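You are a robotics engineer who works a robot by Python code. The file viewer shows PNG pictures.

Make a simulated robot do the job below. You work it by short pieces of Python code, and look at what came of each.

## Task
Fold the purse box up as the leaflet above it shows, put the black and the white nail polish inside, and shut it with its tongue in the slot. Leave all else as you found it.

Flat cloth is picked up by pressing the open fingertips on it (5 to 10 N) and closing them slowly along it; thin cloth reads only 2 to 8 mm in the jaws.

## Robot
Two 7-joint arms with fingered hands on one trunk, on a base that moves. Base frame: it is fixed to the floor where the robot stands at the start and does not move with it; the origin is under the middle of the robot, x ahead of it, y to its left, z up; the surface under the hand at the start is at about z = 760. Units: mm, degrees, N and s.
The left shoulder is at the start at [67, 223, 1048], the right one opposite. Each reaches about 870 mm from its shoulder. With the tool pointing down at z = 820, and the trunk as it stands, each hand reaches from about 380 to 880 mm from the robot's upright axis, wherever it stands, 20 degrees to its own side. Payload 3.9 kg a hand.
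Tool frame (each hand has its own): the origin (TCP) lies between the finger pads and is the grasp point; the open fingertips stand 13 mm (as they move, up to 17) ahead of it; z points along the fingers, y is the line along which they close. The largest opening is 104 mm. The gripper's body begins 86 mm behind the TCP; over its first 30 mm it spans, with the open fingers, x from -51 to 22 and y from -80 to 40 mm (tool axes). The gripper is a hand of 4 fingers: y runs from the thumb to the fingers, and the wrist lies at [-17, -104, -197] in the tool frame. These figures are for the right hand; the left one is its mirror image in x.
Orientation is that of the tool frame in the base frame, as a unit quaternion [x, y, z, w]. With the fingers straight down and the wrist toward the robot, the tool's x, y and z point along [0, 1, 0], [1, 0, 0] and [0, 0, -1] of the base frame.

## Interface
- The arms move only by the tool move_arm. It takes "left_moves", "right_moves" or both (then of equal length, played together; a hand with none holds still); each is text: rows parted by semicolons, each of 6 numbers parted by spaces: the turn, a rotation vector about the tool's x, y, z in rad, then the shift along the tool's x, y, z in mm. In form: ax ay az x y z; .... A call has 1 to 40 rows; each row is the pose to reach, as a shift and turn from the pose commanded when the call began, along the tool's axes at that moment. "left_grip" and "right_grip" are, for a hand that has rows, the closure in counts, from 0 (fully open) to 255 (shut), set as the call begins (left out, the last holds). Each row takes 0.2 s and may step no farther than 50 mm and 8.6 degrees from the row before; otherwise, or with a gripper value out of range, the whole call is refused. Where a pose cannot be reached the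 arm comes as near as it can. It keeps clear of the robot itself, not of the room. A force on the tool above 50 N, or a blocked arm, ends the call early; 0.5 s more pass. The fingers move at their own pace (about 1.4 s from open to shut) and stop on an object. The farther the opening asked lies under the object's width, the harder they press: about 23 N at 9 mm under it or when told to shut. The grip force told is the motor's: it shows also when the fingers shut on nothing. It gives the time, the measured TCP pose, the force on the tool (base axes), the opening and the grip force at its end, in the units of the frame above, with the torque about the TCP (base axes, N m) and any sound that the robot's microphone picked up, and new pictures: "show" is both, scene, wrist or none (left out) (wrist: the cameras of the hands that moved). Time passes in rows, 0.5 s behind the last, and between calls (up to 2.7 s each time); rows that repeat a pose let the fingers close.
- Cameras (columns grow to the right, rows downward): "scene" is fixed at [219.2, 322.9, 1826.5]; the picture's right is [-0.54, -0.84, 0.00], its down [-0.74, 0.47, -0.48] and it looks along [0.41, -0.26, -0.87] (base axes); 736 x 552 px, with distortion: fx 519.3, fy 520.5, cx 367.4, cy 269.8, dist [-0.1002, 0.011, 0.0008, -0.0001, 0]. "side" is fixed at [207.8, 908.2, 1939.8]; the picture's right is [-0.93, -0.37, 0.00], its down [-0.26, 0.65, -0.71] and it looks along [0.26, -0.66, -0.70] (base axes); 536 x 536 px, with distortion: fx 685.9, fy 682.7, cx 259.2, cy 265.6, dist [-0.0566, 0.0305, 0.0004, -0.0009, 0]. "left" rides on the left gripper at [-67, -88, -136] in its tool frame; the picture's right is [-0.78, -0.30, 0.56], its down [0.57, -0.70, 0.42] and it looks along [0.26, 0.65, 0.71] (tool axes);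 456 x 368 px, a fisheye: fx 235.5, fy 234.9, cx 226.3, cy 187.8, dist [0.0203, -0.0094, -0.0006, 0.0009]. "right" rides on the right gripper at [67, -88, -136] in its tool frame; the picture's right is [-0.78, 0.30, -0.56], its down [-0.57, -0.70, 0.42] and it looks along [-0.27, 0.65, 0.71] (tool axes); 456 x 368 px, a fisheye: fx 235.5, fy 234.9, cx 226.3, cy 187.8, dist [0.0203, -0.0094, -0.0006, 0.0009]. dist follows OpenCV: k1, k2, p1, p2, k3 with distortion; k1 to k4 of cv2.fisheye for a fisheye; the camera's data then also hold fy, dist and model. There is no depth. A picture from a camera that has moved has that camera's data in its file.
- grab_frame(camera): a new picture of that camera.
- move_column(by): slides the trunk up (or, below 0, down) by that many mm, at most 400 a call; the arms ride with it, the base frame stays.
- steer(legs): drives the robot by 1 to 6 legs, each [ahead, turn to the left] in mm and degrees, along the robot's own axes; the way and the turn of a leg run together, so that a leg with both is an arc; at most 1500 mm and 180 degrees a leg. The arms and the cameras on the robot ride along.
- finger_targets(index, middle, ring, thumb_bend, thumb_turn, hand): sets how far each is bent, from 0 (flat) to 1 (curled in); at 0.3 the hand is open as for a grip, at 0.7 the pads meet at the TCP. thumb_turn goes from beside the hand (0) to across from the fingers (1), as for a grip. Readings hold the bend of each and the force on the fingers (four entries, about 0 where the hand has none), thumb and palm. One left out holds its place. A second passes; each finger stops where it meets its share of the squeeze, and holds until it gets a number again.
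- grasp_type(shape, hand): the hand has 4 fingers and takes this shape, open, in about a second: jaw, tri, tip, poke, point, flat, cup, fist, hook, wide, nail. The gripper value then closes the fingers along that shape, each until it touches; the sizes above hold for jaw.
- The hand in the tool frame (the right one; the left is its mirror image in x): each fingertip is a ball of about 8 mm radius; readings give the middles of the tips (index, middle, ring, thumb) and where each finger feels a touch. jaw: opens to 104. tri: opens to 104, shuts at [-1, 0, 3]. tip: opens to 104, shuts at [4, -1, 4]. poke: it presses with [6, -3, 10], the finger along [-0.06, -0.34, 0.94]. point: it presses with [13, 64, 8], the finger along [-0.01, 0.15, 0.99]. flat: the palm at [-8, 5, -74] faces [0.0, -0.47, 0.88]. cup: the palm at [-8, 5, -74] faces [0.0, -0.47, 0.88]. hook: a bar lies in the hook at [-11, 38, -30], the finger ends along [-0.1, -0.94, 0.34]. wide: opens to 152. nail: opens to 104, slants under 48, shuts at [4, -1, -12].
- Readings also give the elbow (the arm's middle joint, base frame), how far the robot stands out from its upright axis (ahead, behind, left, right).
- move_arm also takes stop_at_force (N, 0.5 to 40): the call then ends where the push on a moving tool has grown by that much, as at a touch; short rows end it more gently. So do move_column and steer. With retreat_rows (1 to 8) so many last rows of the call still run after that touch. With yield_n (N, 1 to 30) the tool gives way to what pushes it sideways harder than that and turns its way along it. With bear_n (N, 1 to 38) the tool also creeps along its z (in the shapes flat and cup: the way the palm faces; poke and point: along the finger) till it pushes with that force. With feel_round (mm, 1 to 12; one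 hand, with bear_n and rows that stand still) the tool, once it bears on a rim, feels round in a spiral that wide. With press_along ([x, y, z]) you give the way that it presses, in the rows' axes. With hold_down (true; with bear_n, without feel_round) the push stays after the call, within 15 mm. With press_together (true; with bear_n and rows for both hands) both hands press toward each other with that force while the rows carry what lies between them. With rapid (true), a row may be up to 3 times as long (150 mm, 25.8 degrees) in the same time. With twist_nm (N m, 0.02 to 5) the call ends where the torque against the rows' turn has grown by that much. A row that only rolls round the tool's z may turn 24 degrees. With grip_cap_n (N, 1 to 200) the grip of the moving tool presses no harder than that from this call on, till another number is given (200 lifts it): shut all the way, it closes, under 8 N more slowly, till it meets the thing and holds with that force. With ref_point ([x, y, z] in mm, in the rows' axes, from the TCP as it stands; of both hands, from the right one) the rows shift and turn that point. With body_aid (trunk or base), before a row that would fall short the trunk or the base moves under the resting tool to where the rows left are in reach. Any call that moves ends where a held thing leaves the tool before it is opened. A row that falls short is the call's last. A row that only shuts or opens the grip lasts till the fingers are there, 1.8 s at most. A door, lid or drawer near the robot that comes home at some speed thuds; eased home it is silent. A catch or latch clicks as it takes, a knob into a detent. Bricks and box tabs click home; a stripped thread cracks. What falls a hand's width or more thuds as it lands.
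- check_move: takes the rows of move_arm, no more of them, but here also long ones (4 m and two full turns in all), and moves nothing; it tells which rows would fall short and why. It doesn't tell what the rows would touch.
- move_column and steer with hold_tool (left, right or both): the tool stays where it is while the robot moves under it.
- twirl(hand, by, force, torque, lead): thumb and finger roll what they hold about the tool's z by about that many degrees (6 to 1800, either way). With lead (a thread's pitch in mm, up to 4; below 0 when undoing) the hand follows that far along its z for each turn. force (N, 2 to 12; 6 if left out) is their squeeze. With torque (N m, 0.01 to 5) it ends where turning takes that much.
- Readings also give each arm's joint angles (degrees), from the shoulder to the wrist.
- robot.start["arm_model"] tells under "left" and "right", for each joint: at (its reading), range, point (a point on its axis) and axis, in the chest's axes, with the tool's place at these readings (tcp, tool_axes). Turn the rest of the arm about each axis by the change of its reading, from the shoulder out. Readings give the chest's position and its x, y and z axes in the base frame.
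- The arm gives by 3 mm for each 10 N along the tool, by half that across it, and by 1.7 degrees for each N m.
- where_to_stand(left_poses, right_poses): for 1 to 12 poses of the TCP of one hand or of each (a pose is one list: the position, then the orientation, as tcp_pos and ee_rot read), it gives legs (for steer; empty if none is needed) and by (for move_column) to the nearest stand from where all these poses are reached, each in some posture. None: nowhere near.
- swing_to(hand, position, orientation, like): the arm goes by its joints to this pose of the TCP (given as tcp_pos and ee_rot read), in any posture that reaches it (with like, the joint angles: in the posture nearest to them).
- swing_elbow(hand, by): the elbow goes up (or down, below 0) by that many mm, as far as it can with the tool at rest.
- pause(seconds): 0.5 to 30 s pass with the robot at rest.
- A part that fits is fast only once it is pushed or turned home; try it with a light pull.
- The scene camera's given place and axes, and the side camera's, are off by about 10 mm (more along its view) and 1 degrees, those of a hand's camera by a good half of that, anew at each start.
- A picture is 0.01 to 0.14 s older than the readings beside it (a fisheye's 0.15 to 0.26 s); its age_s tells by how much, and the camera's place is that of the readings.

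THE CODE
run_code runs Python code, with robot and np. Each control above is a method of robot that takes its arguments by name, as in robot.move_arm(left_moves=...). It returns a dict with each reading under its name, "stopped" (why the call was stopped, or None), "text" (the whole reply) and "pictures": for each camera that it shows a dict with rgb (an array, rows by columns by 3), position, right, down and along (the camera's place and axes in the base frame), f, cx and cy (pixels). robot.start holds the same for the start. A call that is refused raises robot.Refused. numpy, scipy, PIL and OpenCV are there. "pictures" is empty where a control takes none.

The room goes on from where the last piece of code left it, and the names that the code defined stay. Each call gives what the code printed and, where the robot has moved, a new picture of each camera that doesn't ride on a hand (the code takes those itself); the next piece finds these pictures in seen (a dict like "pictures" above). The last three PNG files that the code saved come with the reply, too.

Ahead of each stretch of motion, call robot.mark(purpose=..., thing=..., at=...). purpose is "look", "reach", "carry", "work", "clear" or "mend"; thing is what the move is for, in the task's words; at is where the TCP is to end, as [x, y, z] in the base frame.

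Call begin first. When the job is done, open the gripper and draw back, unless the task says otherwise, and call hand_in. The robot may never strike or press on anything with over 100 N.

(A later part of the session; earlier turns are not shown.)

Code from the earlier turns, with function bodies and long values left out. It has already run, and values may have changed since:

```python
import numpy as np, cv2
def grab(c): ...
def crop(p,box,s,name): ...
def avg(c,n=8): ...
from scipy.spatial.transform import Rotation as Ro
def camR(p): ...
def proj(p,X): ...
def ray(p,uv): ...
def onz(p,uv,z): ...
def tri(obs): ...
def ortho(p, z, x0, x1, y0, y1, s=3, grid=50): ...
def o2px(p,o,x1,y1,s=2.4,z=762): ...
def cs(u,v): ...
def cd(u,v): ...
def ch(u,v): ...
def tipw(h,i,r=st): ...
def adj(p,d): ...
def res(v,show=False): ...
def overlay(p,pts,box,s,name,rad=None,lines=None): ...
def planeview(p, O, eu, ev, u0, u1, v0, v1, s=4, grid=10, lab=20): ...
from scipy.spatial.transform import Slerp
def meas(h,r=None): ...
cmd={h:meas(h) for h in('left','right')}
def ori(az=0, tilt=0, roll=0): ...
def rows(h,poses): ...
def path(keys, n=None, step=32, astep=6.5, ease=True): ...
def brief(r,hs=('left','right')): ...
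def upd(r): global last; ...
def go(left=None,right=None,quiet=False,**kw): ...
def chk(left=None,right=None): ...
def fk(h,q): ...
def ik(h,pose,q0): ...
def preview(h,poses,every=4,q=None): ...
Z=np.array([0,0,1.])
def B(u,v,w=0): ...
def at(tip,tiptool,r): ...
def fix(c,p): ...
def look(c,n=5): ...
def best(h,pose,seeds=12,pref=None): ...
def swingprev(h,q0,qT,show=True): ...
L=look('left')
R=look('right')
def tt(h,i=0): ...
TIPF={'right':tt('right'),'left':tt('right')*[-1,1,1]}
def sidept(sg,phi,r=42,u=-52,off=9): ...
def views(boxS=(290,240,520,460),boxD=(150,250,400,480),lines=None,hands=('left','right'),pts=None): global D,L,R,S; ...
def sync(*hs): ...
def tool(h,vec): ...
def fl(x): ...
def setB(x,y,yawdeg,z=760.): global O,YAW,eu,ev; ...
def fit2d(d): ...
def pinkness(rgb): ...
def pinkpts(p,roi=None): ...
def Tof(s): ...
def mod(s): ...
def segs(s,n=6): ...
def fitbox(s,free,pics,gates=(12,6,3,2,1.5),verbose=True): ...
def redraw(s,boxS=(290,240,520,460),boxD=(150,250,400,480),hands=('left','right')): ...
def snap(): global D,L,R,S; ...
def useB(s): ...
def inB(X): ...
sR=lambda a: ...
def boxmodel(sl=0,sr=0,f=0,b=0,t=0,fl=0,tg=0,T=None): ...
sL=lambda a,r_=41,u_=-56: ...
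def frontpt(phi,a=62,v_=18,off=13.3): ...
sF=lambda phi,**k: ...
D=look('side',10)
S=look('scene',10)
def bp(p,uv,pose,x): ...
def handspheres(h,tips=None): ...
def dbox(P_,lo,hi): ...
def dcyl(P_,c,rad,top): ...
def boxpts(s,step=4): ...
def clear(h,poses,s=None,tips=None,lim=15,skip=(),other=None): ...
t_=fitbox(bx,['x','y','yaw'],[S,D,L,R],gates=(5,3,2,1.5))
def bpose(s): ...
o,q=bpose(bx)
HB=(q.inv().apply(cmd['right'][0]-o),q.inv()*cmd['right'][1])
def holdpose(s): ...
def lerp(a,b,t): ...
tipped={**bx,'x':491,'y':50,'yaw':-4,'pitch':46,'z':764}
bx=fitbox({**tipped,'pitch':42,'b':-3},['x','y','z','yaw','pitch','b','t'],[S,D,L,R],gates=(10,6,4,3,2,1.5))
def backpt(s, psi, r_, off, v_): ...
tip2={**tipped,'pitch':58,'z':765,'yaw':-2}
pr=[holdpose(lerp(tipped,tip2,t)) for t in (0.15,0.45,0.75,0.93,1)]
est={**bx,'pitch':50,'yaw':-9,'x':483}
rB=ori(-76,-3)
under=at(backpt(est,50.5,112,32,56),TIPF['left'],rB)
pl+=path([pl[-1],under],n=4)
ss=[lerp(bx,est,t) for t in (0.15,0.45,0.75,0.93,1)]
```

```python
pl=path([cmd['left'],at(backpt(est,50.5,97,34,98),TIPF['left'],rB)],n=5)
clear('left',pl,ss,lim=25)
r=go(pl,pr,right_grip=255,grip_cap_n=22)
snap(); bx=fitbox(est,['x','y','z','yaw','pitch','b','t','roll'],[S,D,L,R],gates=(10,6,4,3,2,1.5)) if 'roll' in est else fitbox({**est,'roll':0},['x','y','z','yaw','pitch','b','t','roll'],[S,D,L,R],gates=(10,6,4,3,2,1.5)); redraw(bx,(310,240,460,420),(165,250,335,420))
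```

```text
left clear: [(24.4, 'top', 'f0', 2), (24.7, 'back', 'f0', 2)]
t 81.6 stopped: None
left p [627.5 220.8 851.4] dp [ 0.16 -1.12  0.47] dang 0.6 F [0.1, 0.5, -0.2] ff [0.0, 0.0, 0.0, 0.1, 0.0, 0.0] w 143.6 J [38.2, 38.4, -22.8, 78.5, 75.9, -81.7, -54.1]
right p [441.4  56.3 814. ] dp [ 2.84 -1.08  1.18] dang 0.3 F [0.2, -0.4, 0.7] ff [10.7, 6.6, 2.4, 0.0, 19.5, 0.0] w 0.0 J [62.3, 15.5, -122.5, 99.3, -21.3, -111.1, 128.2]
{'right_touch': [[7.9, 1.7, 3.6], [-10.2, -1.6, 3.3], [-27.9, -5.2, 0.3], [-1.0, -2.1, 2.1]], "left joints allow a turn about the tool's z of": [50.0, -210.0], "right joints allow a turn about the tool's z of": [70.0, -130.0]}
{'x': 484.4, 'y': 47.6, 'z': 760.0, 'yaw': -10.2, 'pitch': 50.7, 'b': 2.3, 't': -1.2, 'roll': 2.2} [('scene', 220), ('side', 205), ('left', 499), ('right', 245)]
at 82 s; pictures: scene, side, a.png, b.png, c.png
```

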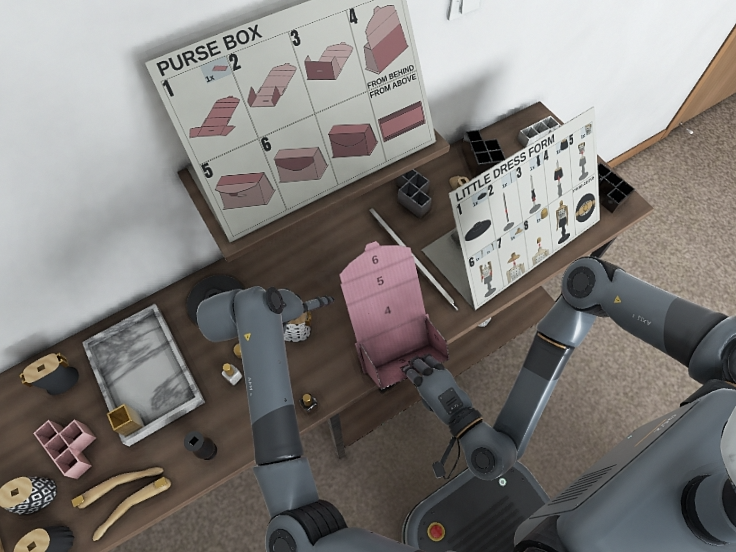

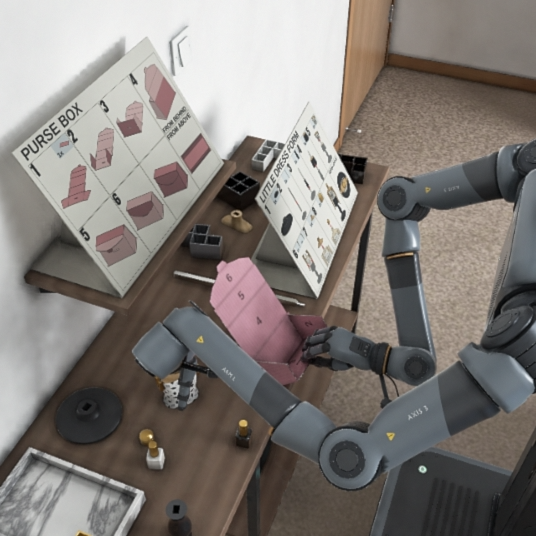

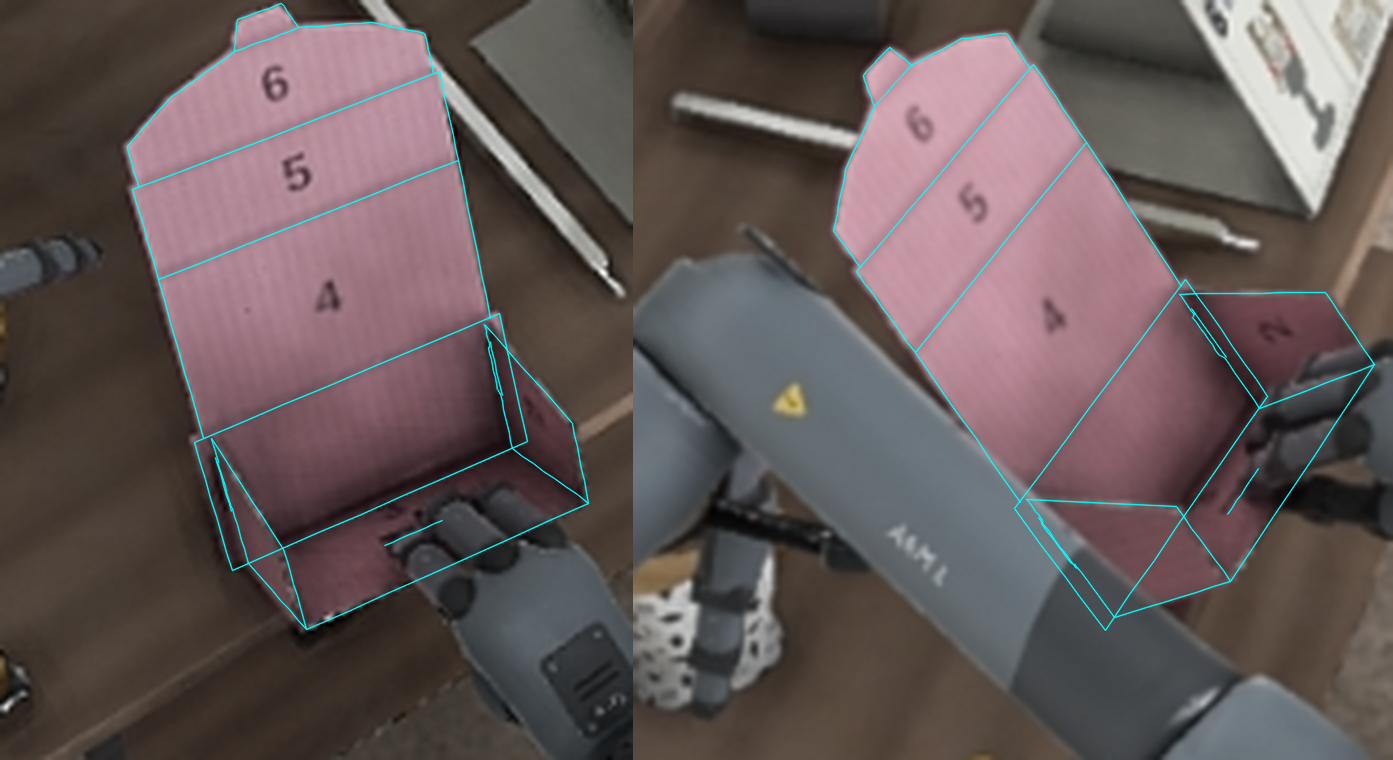

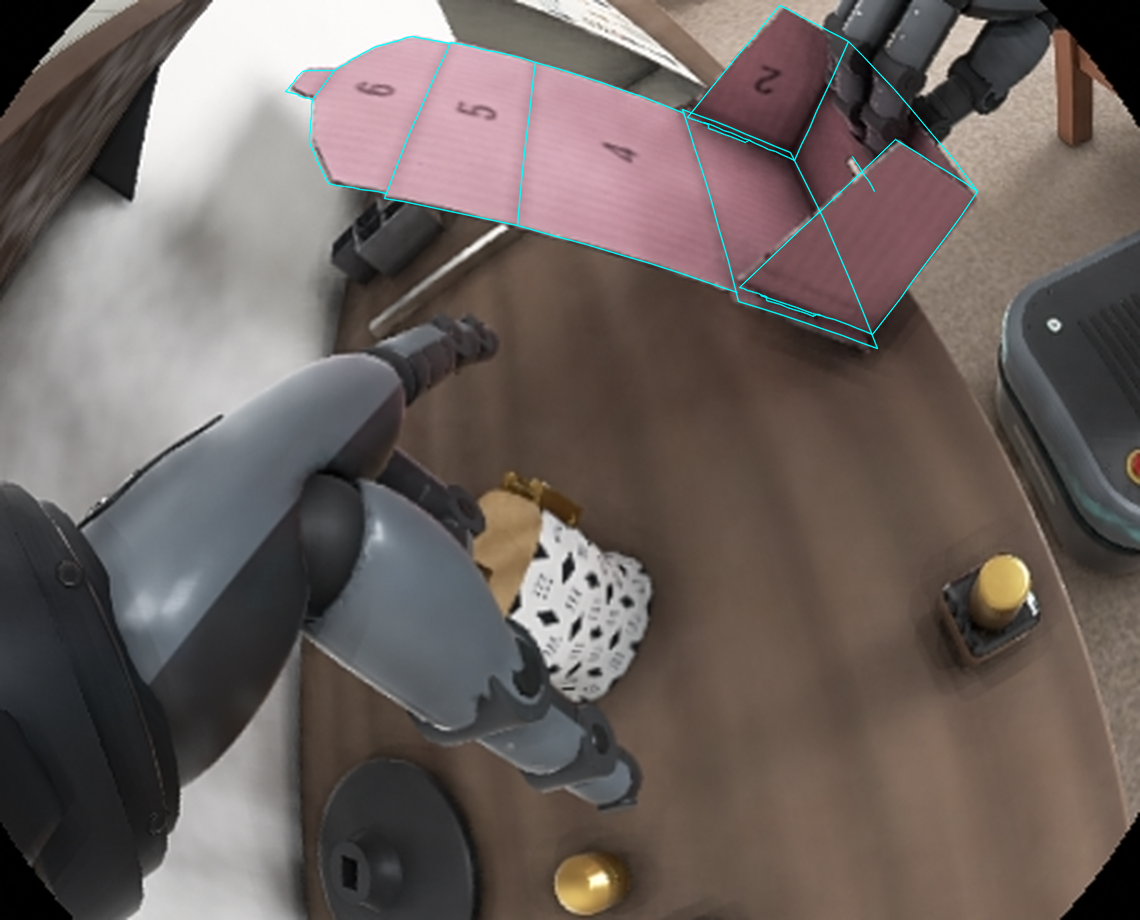

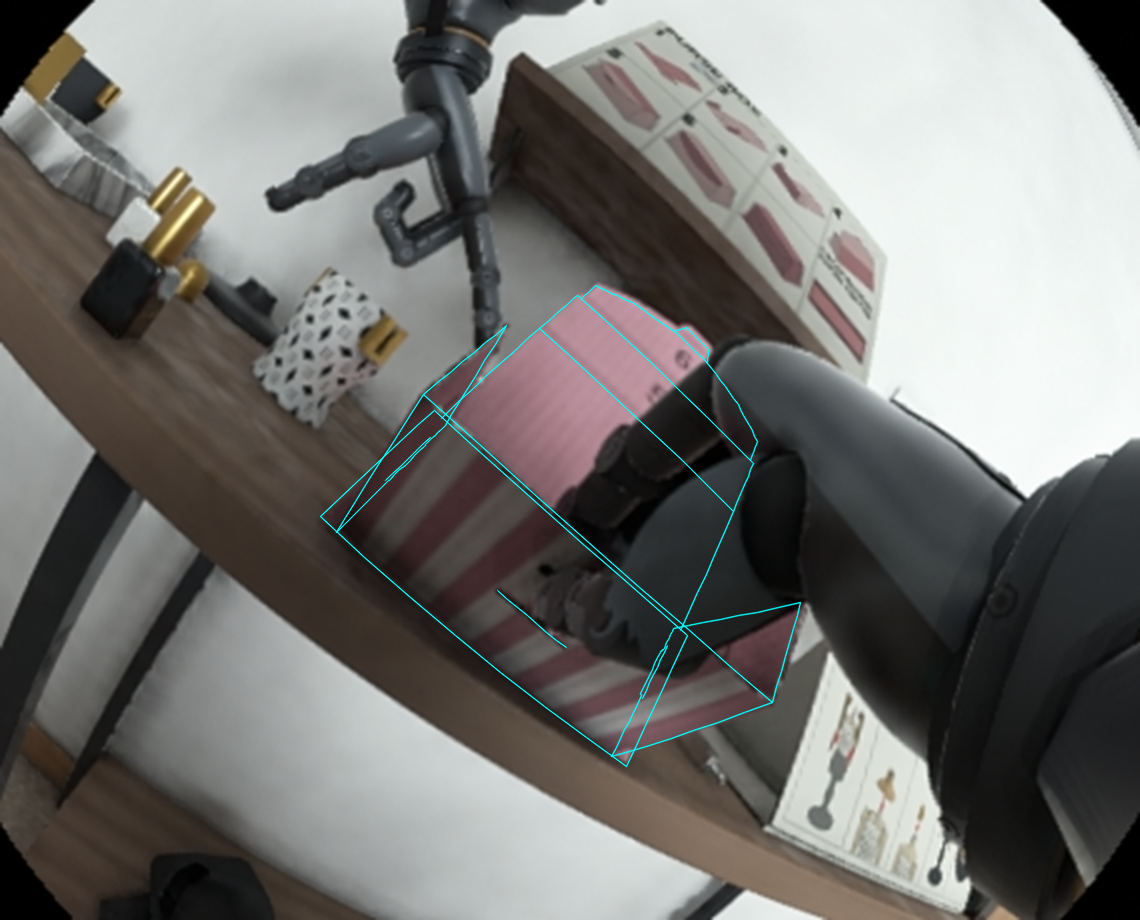

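```python
o,q=bpose(bx); HBn=(q.inv().apply(cmd['right'][0]-o),q.inv()*cmd['right'][1]); print(HB[0],HBn[0],np.degrees((HBn[1]*HB[1].inv()).as_rotvec()))
def gap(h,pose,s,parts=('f0',),pan=('back','top','flap'),tips=None):
    C,Rd,N=handspheres(h,tips); m=np.array([n in parts for n in N]); W=pose[1].apply(C[m])+pose[0]; b_=boxpts(s,3)
    return min((b_[k].query(W)[0]-Rd[m]-1).min() for k in pan)
def contact(s,psi,r_,v_,rot,g=0):
    off=60
    for _ in range(12):
        ps=at(backpt(s,psi,r_,off,v_),TIPF['left'],rot); d=gap('left',ps,s)-g
        if abs(d)<.3: break
        off-=d*.9
    return ps,off
flat={**bx,'x':492,'y':48,'z':761,'yaw':-4,'pitch':0,'roll':0,'t':0}
HBf=(np.array([13.3,3.5,69.0]),Ro.from_euler('z',11,degrees=True)*ori(0,-9))
def holdmix(s,t):
    o,q=bpose(s); a=HBn[0]+(HBf[0]-HBn[0])*t; rr=Slerp([0,1],Ro.concatenate([HBn[1],HBf[1]]))(t); return (o+q.apply(a),q*rr)
ts=np.array([0.04,0.12,0.21,0.31,0.41,0.51,0.61,0.71,0.8,0.88,0.95,1])
ss=[];pl=[];pr=[]
for t in ts:
    s_=lerp(bx,flat,t); psi=53+(72-53)*t**1.3; s_['b']=psi-s_['pitch']; s_['t']=0; ss.append(s_)
    ps,off=contact(s_,psi,97+3*t,54,ori(-76-10*t,-3)); pl.append(ps); pr.append(holdmix(s_,min(1,t*2.5))); print(round(off),np.round(ps[0]+ps[1].apply(TIPF['left'])),end='|')
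ins,off=contact({**bx,'t':0},53,97,54,rB,g=4); print(off)
pl0=path([cmd['left'],ins],n=4)
chk(pl0+pl,[cmd['right']]*4+pr); clear('left',pl,ss,lim=25); clear('right',pr,ss,lim=20,other=('left',pl,None))
```

```text
[12.65  5.54 70.  ] [11.22  4.17 69.61] [ 4.44 -7.16  4.9 ]
32 [625.  78. 878.]|31 [628.  79. 876.]|30 [631.  80. 874.]|29 [633.  81. 872.]|27 [634.  83. 870.]|26 [634.  84. 867.]|25 [633.  86. 864.]|23 [631.  88. 861.]|22 [629.  89. 858.]|21 [626.  91. 855.]|20 [624.  92. 852.]|19 [621.  93. 850.]|38.14001976903759
every row is in reach
left fingertips at the last pose, as now bent (base frame): [[621.0, 92.0, 849.0], [642.0, 194.0, 887.0], [661.0, 198.0, 892.0], [631.0, 250.0, 833.0]]
right fingertips at the last pose, as now bent (base frame): [[511.0, 58.0, 826.0], [510.0, 40.0, 825.0], [510.0, 22.0, 830.0], [498.0, 49.0, 829.0]]
left clear: [(0.1, 'top', 'f0', 11), (5.1, 'torso', 'f1', 11), (6.8, 'shelf', 'wrist', 7), (8.3, 'flap', 'f0', 11), (9.0, 'torso', 'f2', 11), (11.1, 'back', 'f0', 11), (17.2, 'torso', 'thumb', 7), (23.5, 'top', 'palm', 0)]
right clear: [(-5.0, 'front', 'f2', 0), (-4.8, 'front', 'f1', 0), (-4.7, 'front', 'f0', 0), (-3.1, 'front', 'thumb', 11)]
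at 82 s; pictures: scene, side
```

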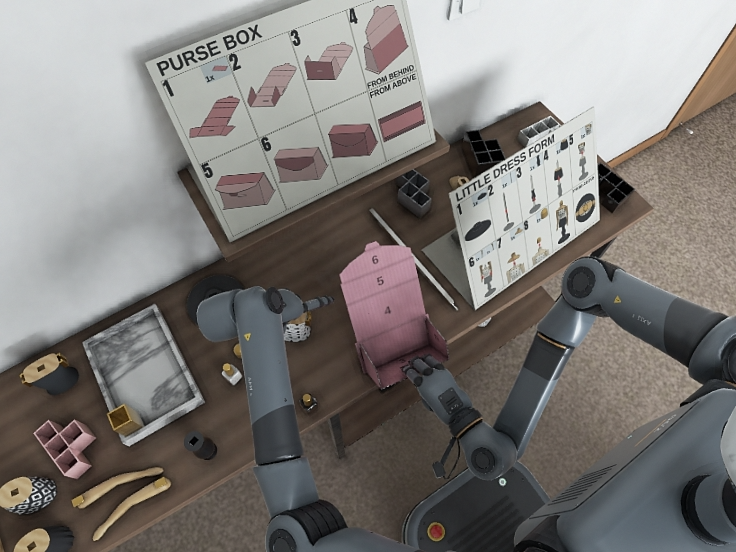

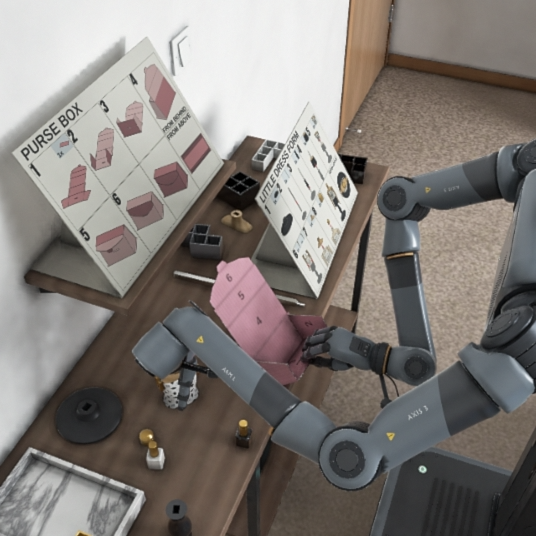

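```python
ss=[];pl=[];pr=[]
for t in ts:
    s_=lerp(bx,flat,t); psi=53+(80-53)*t**1.05; s_['b']=psi-s_['pitch']; s_['t']=0; ss.append(s_)
    ps,off=contact(s_,psi,97+9*t,54,ori(-76-4*t**3,-3)); pl.append(ps); pr.append(holdmix(s_,min(1,t*2.5))); print(round(off),np.round(ps[0]+ps[1].apply(TIPF['left'])),end='|')
print(); clear('left',pl0,bx,lim=25); clear('left',pl,ss,lim=30); clear('right',pr,ss,lim=20,other=('left',pl,None))
```

```text
32 [625.  78. 879.]|31 [627.  79. 879.]|30 [628.  80. 879.]|29 [629.  82. 879.]|28 [629.  83. 878.]|27 [628.  85. 876.]|25 [627.  87. 874.]|24 [624.  89. 872.]|22 [620.  90. 869.]|21 [616.  92. 867.]|20 [613.  93. 864.]|19 [610.  94. 862.]|
left clear: [(4.0, 'top', 'f0', 3), (15.2, 'back', 'f0', 3), (18.1, 'flap', 'f0', 3), (21.7, 'top', 'palm', 3)]
left clear: [(0.1, 'top', 'f0', 5), (4.2, 'flap', 'f0', 11), (12.9, 'back', 'f0', 0), (18.9, 'torso', 'f1', 11), (20.7, 'torso', 'f2', 11), (23.4, 'top', 'palm', 0), (26.3, 'flap', 'palm', 11), (29.2, 'top', 'f1', 0)]
right clear: [(-5.0, 'front', 'f2', 0), (-4.8, 'front', 'f1', 0), (-4.7, 'front', 'f0', 0), (-3.1, 'front', 'thumb', 11)]
at 82 s; pictures: none, as the robot has not moved
```

```python
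robot.mark(purpose='work',thing='purse box: fold the back (4) up',at=fl(pl[-1][0]))
r=go(pl0+pl,[cmd['right']]*4+pr)
snap(); bx=fitbox({**ss[-1],'pitch':4,'b':72,'t':4},['x','y','z','yaw','pitch','b','t'],[S,D,L,R],gates=(10,6,4,3,2,1.5)); redraw(bx,(310,240,460,420),(165,250,335,420))
```

```text
t 85.3 stopped: None
left p [611.  191.7 840.8] dp [ 1.31 -0.53 -0.94] dang 0.2 F [1.1, 1.2, -1.1] ff [1.4, 0.0, 0.0, 0.1, 0.0, 0.1] w 146.1 J [36.5, 37.1, -24.4, 82.4, 75.3, -81.9, -53.5]
right p [506.1  51.4 830.6] dp [0.59 0.84 0.6 ] dang 0.4 F [0.0, -2.1, 3.0] ff [12.7, 6.5, 1.6, 0.1, 21.5, 0.0] w 0.0 J [67.3, 34.8, -87.8, 108.0, 38.9, -73.1, 90.9]
{'left_touch': [[-22.4, 69.0, -52.0], None, None, None], 'right_touch': [[8.6, 1.0, 3.3], [-9.1, -2.8, 6.2], [-28.3, -6.7, 1.2], [-0.6, -4.1, 1.1]], "left joints allow a turn about the tool's z of": [70.0, -80.0], "right joints allow a turn about the tool's z of": [110.0, -160.0]}
{'x': 507.4, 'y': 45.8, 'z': 758.5, 'yaw': -5.6, 'pitch': 11.9, 'b': 71.6, 't': 2.1} [('scene', 100), ('side', 85), ('left', 314), ('right', 636)]
at 85 s; pictures: scene, side, a.png, b.png, c.png
```

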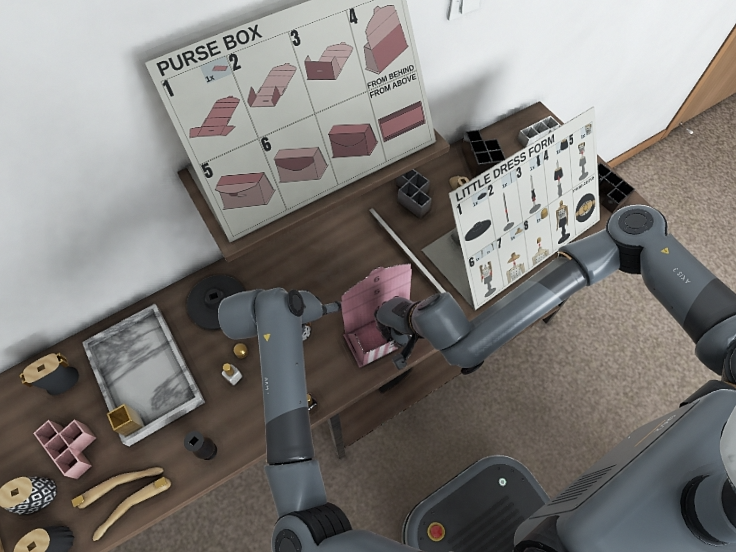

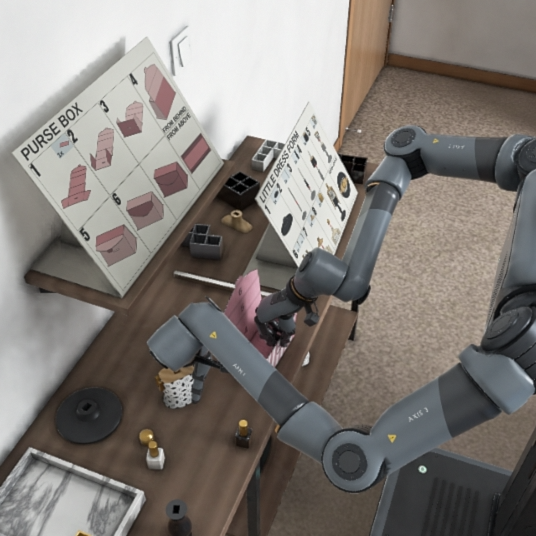

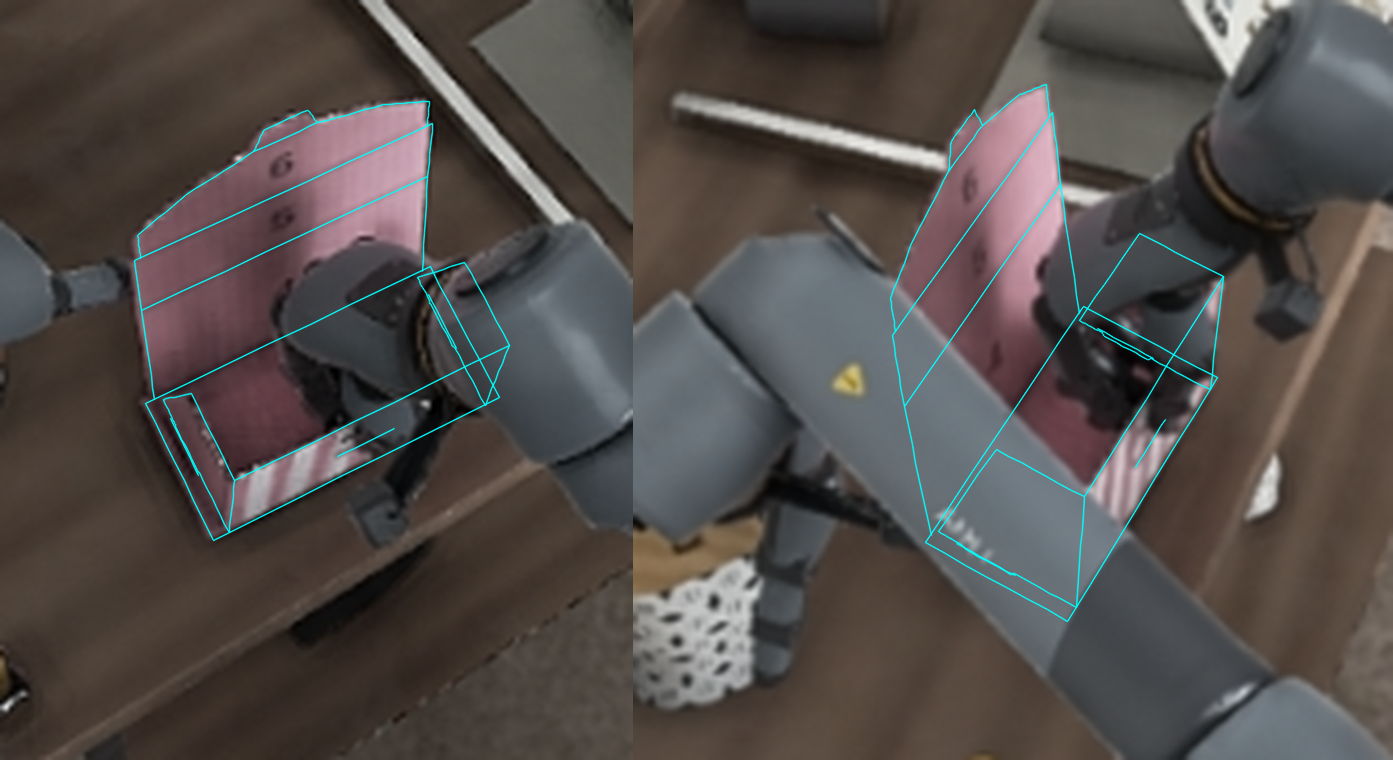

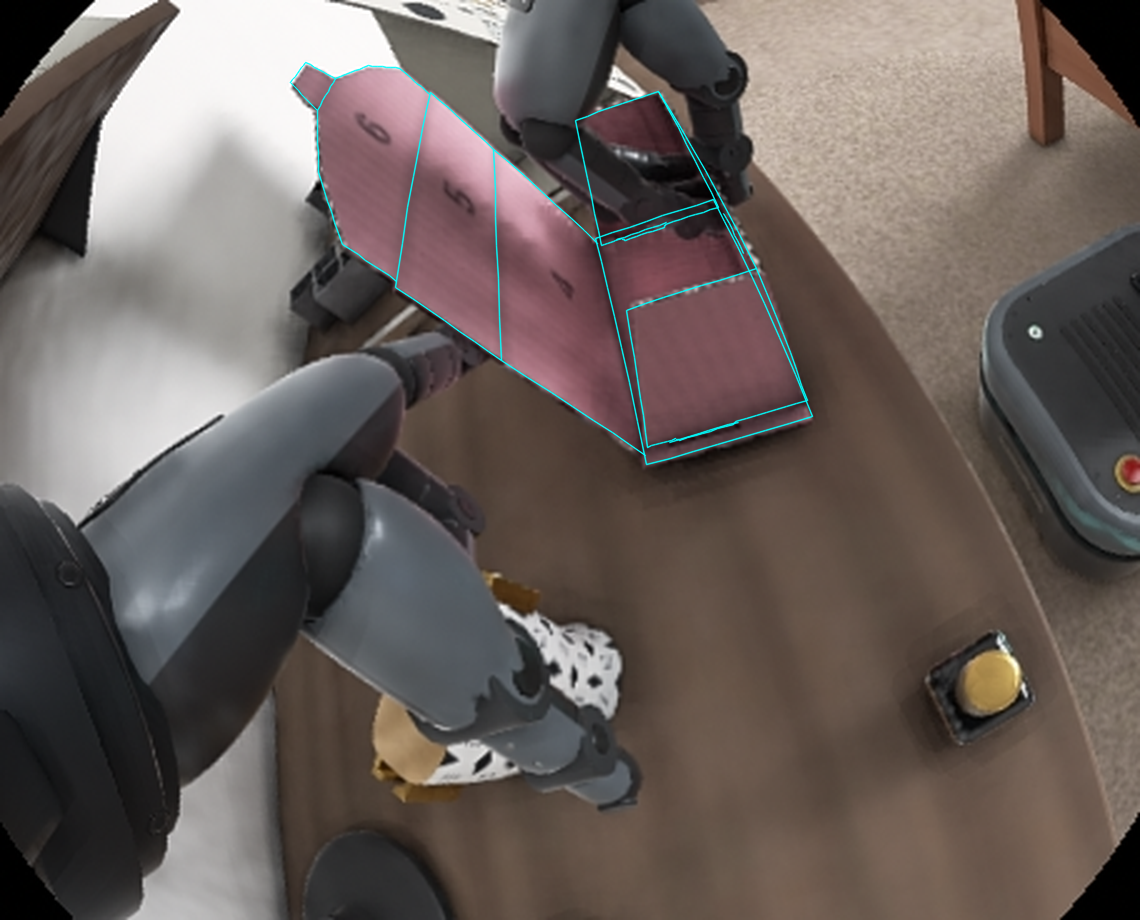

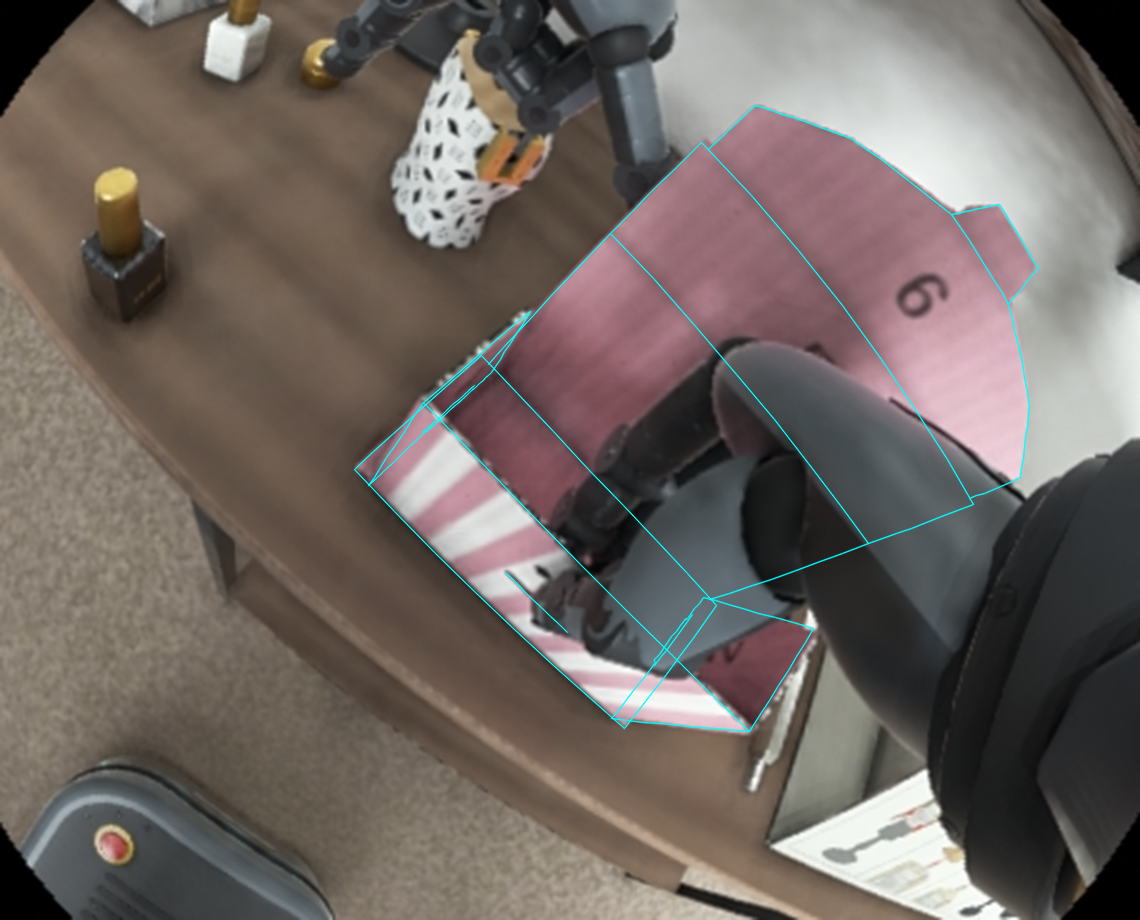

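```python
flat={**bx,'x':507.5,'y':46,'z':761,'yaw':-5.5,'pitch':0,'roll':0,'t':2}
HBf=(np.array([12.8,3.5,68.8]),Ro.from_euler('z',12,degrees=True)*ori(0,-7))
endR=holdmix(flat,1); print(endR[0],cmd['right'][0])
for psi in (88,92,95): clear('right',[endR],{**flat,'b':psi},lim=20)
print(gap('left',cmd['left'],bx))
pr=path([cmd['right'],endR],n=5)
pl=[];ss=[]
for t in (0.15,0.4,0.65,0.87,1):
    s_=lerp(bx,flat,t); psi=83.5+(92-83.5)*t; s_['b']=psi-s_['pitch']; s_['t']=2; ss.append(s_)
    ps,off=contact(s_,psi,104,54,ori(-80-2*t,-3),g=gap('left',cmd['left'],bx)); pl.append(ps); print(np.round(ps[0]+ps[1].apply(TIPF['left'])),end='|')
clear('left',pl,ss,lim=25); clear('right',pr,ss,lim=20)
```

```text
[520.58  48.26 829.8 ] [505.51  50.56 830.  ]
right clear: [(-5.0, 'front', 'f2', 0), (-3.7, 'front', 'f0', 0), (-3.0, 'front', 'f1', 0), (-2.1, 'front', 'thumb', 0), (8.1, 'flap', 'palm', 0), (8.1, 'top', 'palm', 0), (9.1, 'flap', 'f2', 0), (9.1, 'top', 'f2', 0), (10.3, 'flap', 'f1', 0), (10.3, 'top', 'f1', 0), (18.4, 'top', 'f0', 0), (18.5, 'flap', 'f0', 0)]
right clear: [(-5.0, 'front', 'f2', 0), (-3.7, 'front', 'f0', 0), (-3.0, 'front', 'f1', 0), (-2.1, 'front', 'thumb', 0), (-1.7, 'flap', 'palm', 0), (-1.5, 'top', 'palm', 0), (-0.7, 'flap', 'f2', 0), (-0.5, 'top', 'f2', 0), (0.6, 'flap', 'f1', 0), (0.6, 'top', 'f1', 0), (8.9, 'flap', 'f0', 0), (8.9, 'top', 'f0', 0), (17.1, 'back', 'f1', 0)]
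right clear: [(-8.9, 'flap', 'palm', 0), (-8.2, 'top', 'palm', 0), (-7.9, 'flap', 'f2', 0), (-7.2, 'top', 'f2', 0), (-6.7, 'flap', 'f1', 0), (-6.5, 'top', 'f1', 0), (-5.0, 'front', 'f2', 0), (-3.7, 'front', 'f0', 0), (-3.0, 'front', 'f1', 0), (-2.1, 'front', 'thumb', 0), (1.6, 'flap', 'f0', 0), (1.7, 'top', 'f0', 0), (12.7, 'back', 'f1', 0)]
-5.135671069619523
[608.  90. 875.]|[604.  91. 872.]|[599.  91. 870.]|[595.  92. 867.]|[593.  92. 865.]|left clear: [(-5.0, 'top', 'f0', 4), (0.9, 'flap', 'f0', 2), (6.6, 'back', 'f0', 4), (23.9, 'torso', 'f2', 4)]
right clear: [(-5.9, 'front', 'f2', 1), (-5.5, 'front', 'f0', 0), (-4.6, 'front', 'f1', 1), (-2.1, 'front', 'thumb', 4), (-1.7, 'flap', 'palm', 4), (-1.5, 'top', 'palm', 4), (-0.7, 'flap', 'f2', 4), (-0.5, 'top', 'f2', 4), (0.6, 'flap', 'f1', 4), (0.6, 'top', 'f1', 4), (8.9, 'flap', 'f0', 4), (8.9, 'top', 'f0', 4), (17.1, 'back', 'f1', 4)]
at 85 s; pictures: none, as the robot has not moved
```

```python
pl=[];ss=[]; g0=gap('left',cmd['left'],bx)
for t in (0.15,0.4,0.65,0.87,1):
    s_=lerp(bx,flat,t); psi=83.5+(90-83.5)*t; s_['b']=psi-s_['pitch']; s_['t']=2; ss.append(s_)
    ps,off=contact(s_,psi,104,54,ori(-80-2*t,-3),g=g0); pl.append(ps)
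r=go(pl,pr)
snap(); bx=fitbox({**ss[-1],'pitch':1},['x','y','z','yaw','pitch','b','t'],[S,D,L,R],gates=(10,6,4,3,2,1.5)); redraw(bx,(310,240,460,420),(165,250,335,420))
```

```text
t 86.8 stopped: None
left p [600.7 188.  843.2] dp [-0.09 -1.86 -1.44] dang 0.2 F [0.4, 0.4, 1.1] ff [0.6, 0.0, 0.0, 0.1, 0.0, 0.0] w 148.4 J [35.4, 37.5, -24.4, 84.5, 76.0, -82.8, -54.3]
right p [523.3  46.9 830.3] dp [ 2.72 -1.36  0.5 ] dang 0.4 F [-0.8, -0.7, 0.5] ff [11.2, 6.4, 2.2, 0.1, 20.2, 0.0] w 0.0 J [67.5, 34.9, -88.4, 105.9, 37.5, -71.3, 90.9]
{'left_touch': [[-22.2, 65.9, -50.1], None, None, None], 'right_touch': [[8.4, 0.7, 3.7], [-10.4, -3.0, 4.3], [-27.9, -6.1, 0.1], [-0.5, -3.3, 1.8]], "left joints allow a turn about the tool's z of": [130.0, -80.0], "right joints allow a turn about the tool's z of": [110.0, -60.0]}
{'x': 514.5, 'y': 42.1, 'z': 759.7, 'yaw': -4.0, 'pitch': 3.8, 'b': 89.3, 't': 3.6} [('scene', 94), ('side', 72), ('left', 238), ('right', 593)]
at 87 s; pictures: scene, side, a.png, b.png, c.png
```

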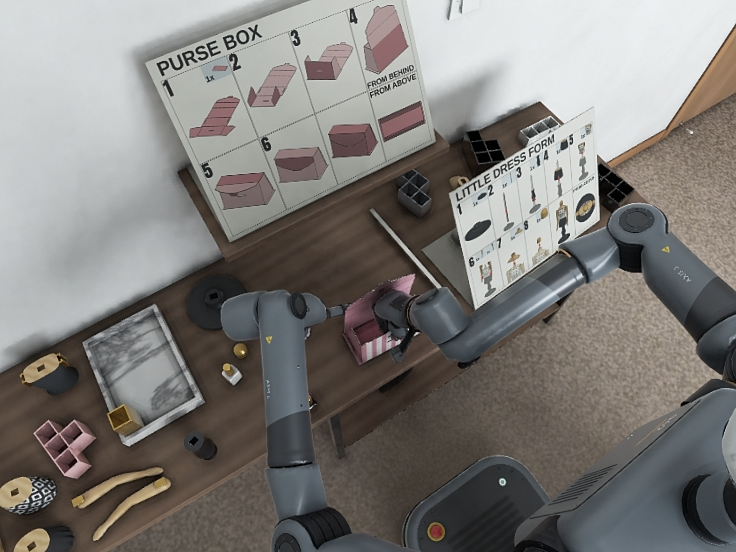

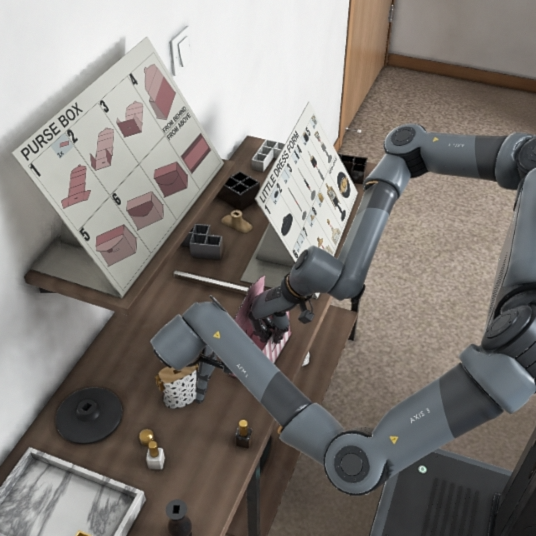

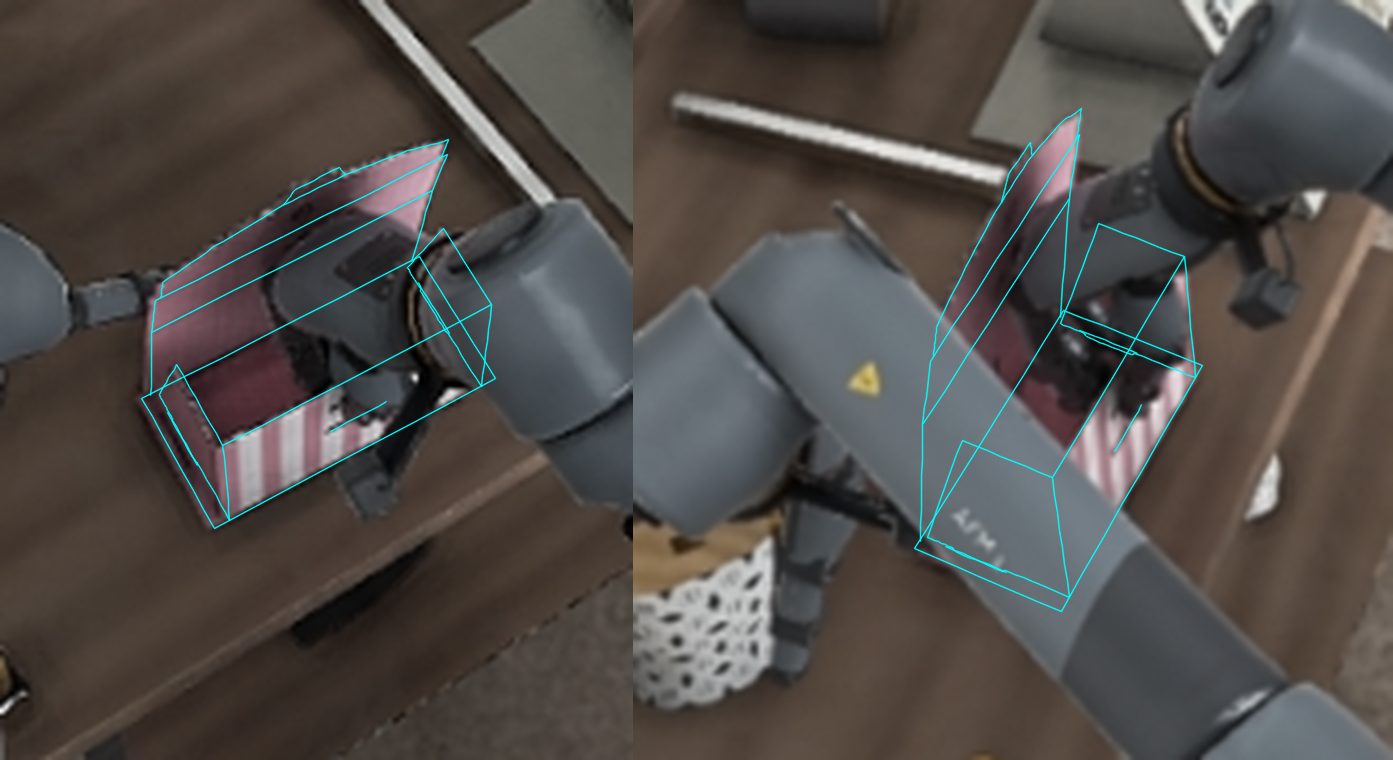

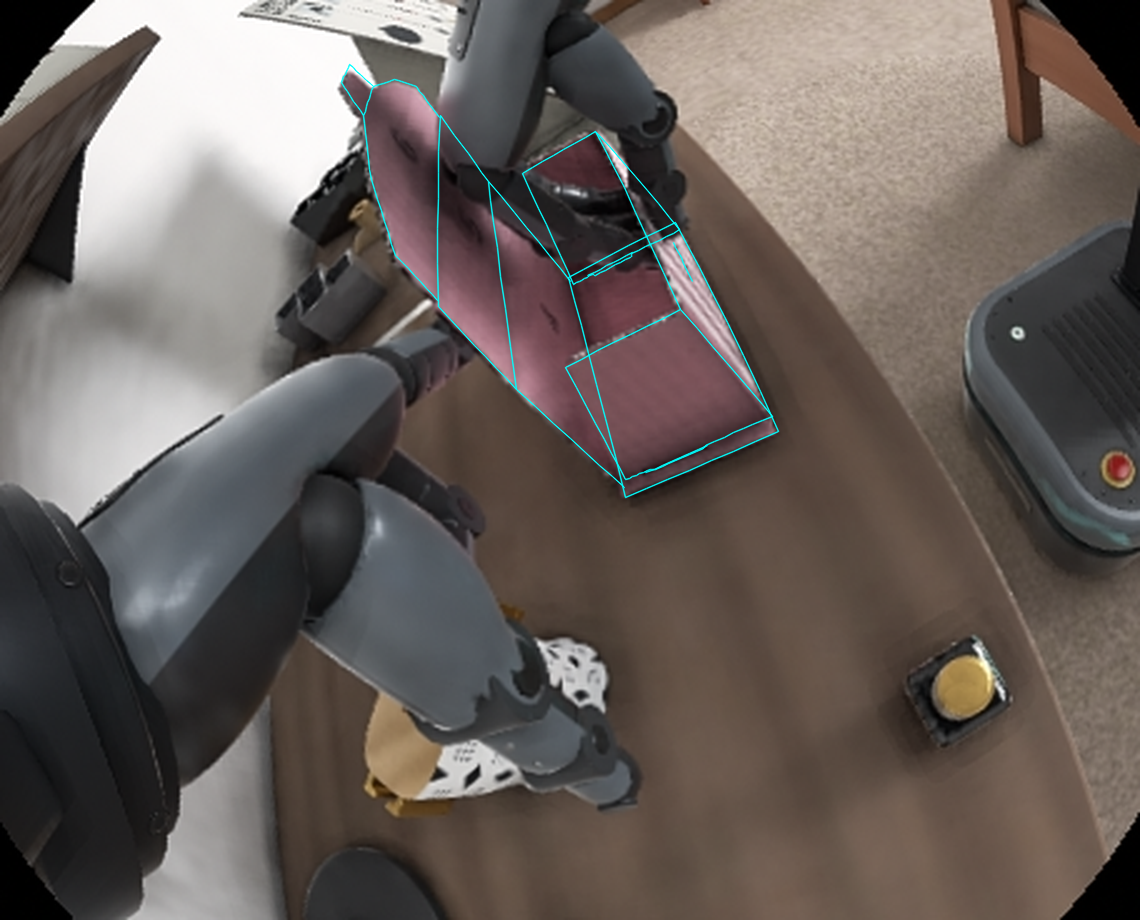

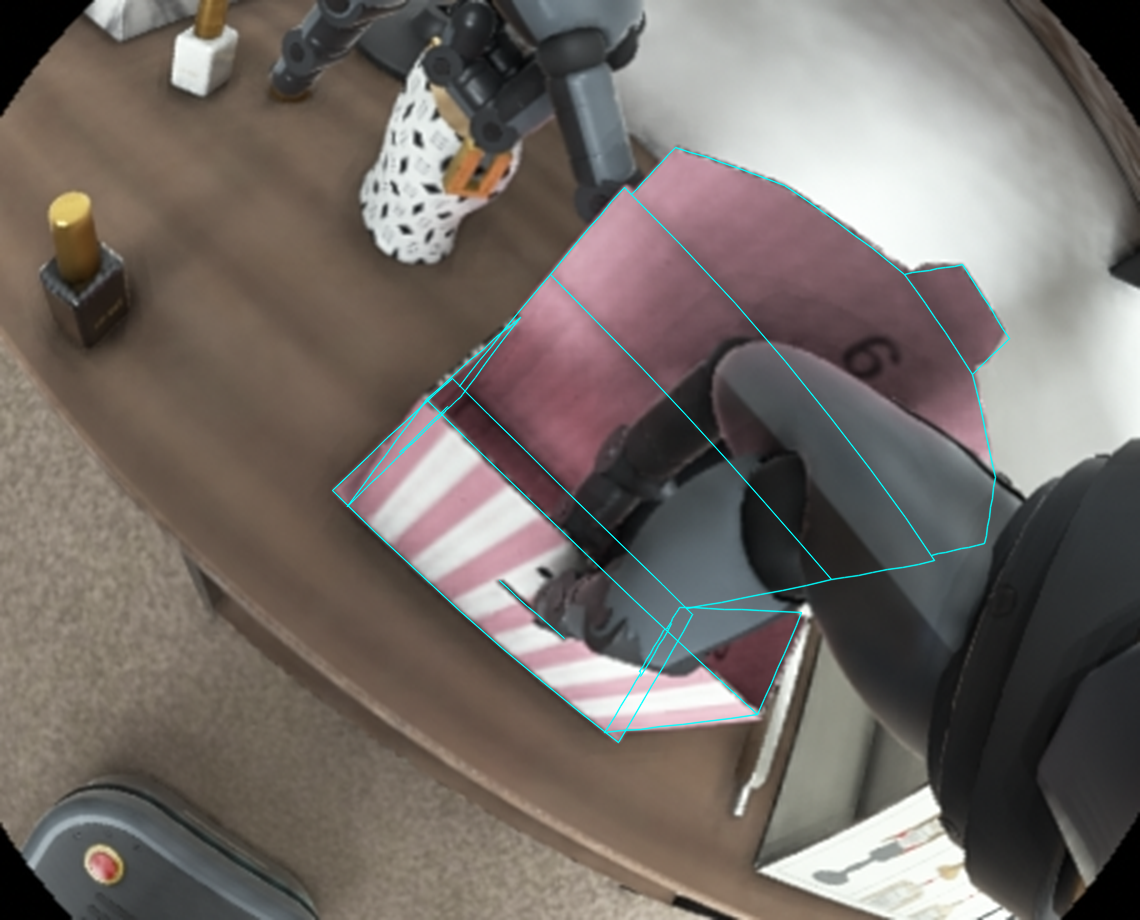

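```python
tipnow=cmd['left'][0]+cmd['left'][1].apply(TIPF['left']); print(tipnow)
keys=[cmd['left'],at(tipnow+[22,4,2],TIPF['left'],ori(-78,-3)),at(tipnow+[40,16,8],TIPF['left'],ori(-74,-3)),at(tipnow+[40,50,22],TIPF['left'],ori(-74,-2)),(np.array([560,256,890.]),ori(-78,0)),(np.array([508,259,880.]),ori(-82,0))]
pl=path(keys[:4],n=7)+path(keys[3:],n=5)
chk(pl); clear('left',pl,None,lim=25)
robot.mark(purpose='reach',thing='black nail polish',at=[504,259,817])
r=go(pl)
r=upd(robot.grasp_type(shape='tip',hand='left')); print(r['left_fingertips'],r['left_bend'])
snap(); bx=fitbox({**bx,'pitch':0,'b':58,'t':1,'z':761},['x','y','z','yaw','pitch','b','t'],[S,D,L,R],gates=(14,10,6,4,3,2,1.5)); redraw(bx,(310,240,460,420),(165,250,335,420))
```

```text
[597.23  91.61 865.  ]
every row is in reach
left fingertips at the last pose, as now bent (base frame): [[505.0, 157.0, 909.0], [518.0, 267.0, 936.0], [537.0, 272.0, 941.0], [503.0, 318.0, 879.0]]
left clear: [(21.8, 'torso', 'f1', 1), (23.9, 'torso', 'f2', 0)]
t 89.7 stopped: None
left p [511.  258.  881.8] dp [ 3.  -1.   1.8] dang 0.3 F [0.3, -0.7, 0.1] ff [0.0, 0.0, 0.0, 0.0, 0.0, 0.0] w 143.4 J [16.2, 49.7, -9.3, 106.9, 85.4, -86.8, -53.3]
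{'right_touch': [[8.1, 1.9, 3.6], [-9.8, -2.7, 4.6], [-28.2, -6.0, 0.0], [-0.8, -3.2, 2.9]], "left joints allow a turn about the tool's z of": [150.0, -130.0]}
[[-12.2, 58.8, 1.7], [10.6, -4.1, -46.8], [29.7, -7.7, -55.0], [0.7, -60.4, 1.0]] [0.31, 0.94, 0.96, 0.31, 0.98]
{'x': 509.8, 'y': 43.4, 'z': 760.6, 'yaw': -4.9, 'pitch': 1.3, 'b': 51.3, 't': 1.3} [('scene', 153), ('side', 187), ('left', 202), ('right', 562)]
at 92 s; pictures: scene, side, a.png, b.png, c.png
```

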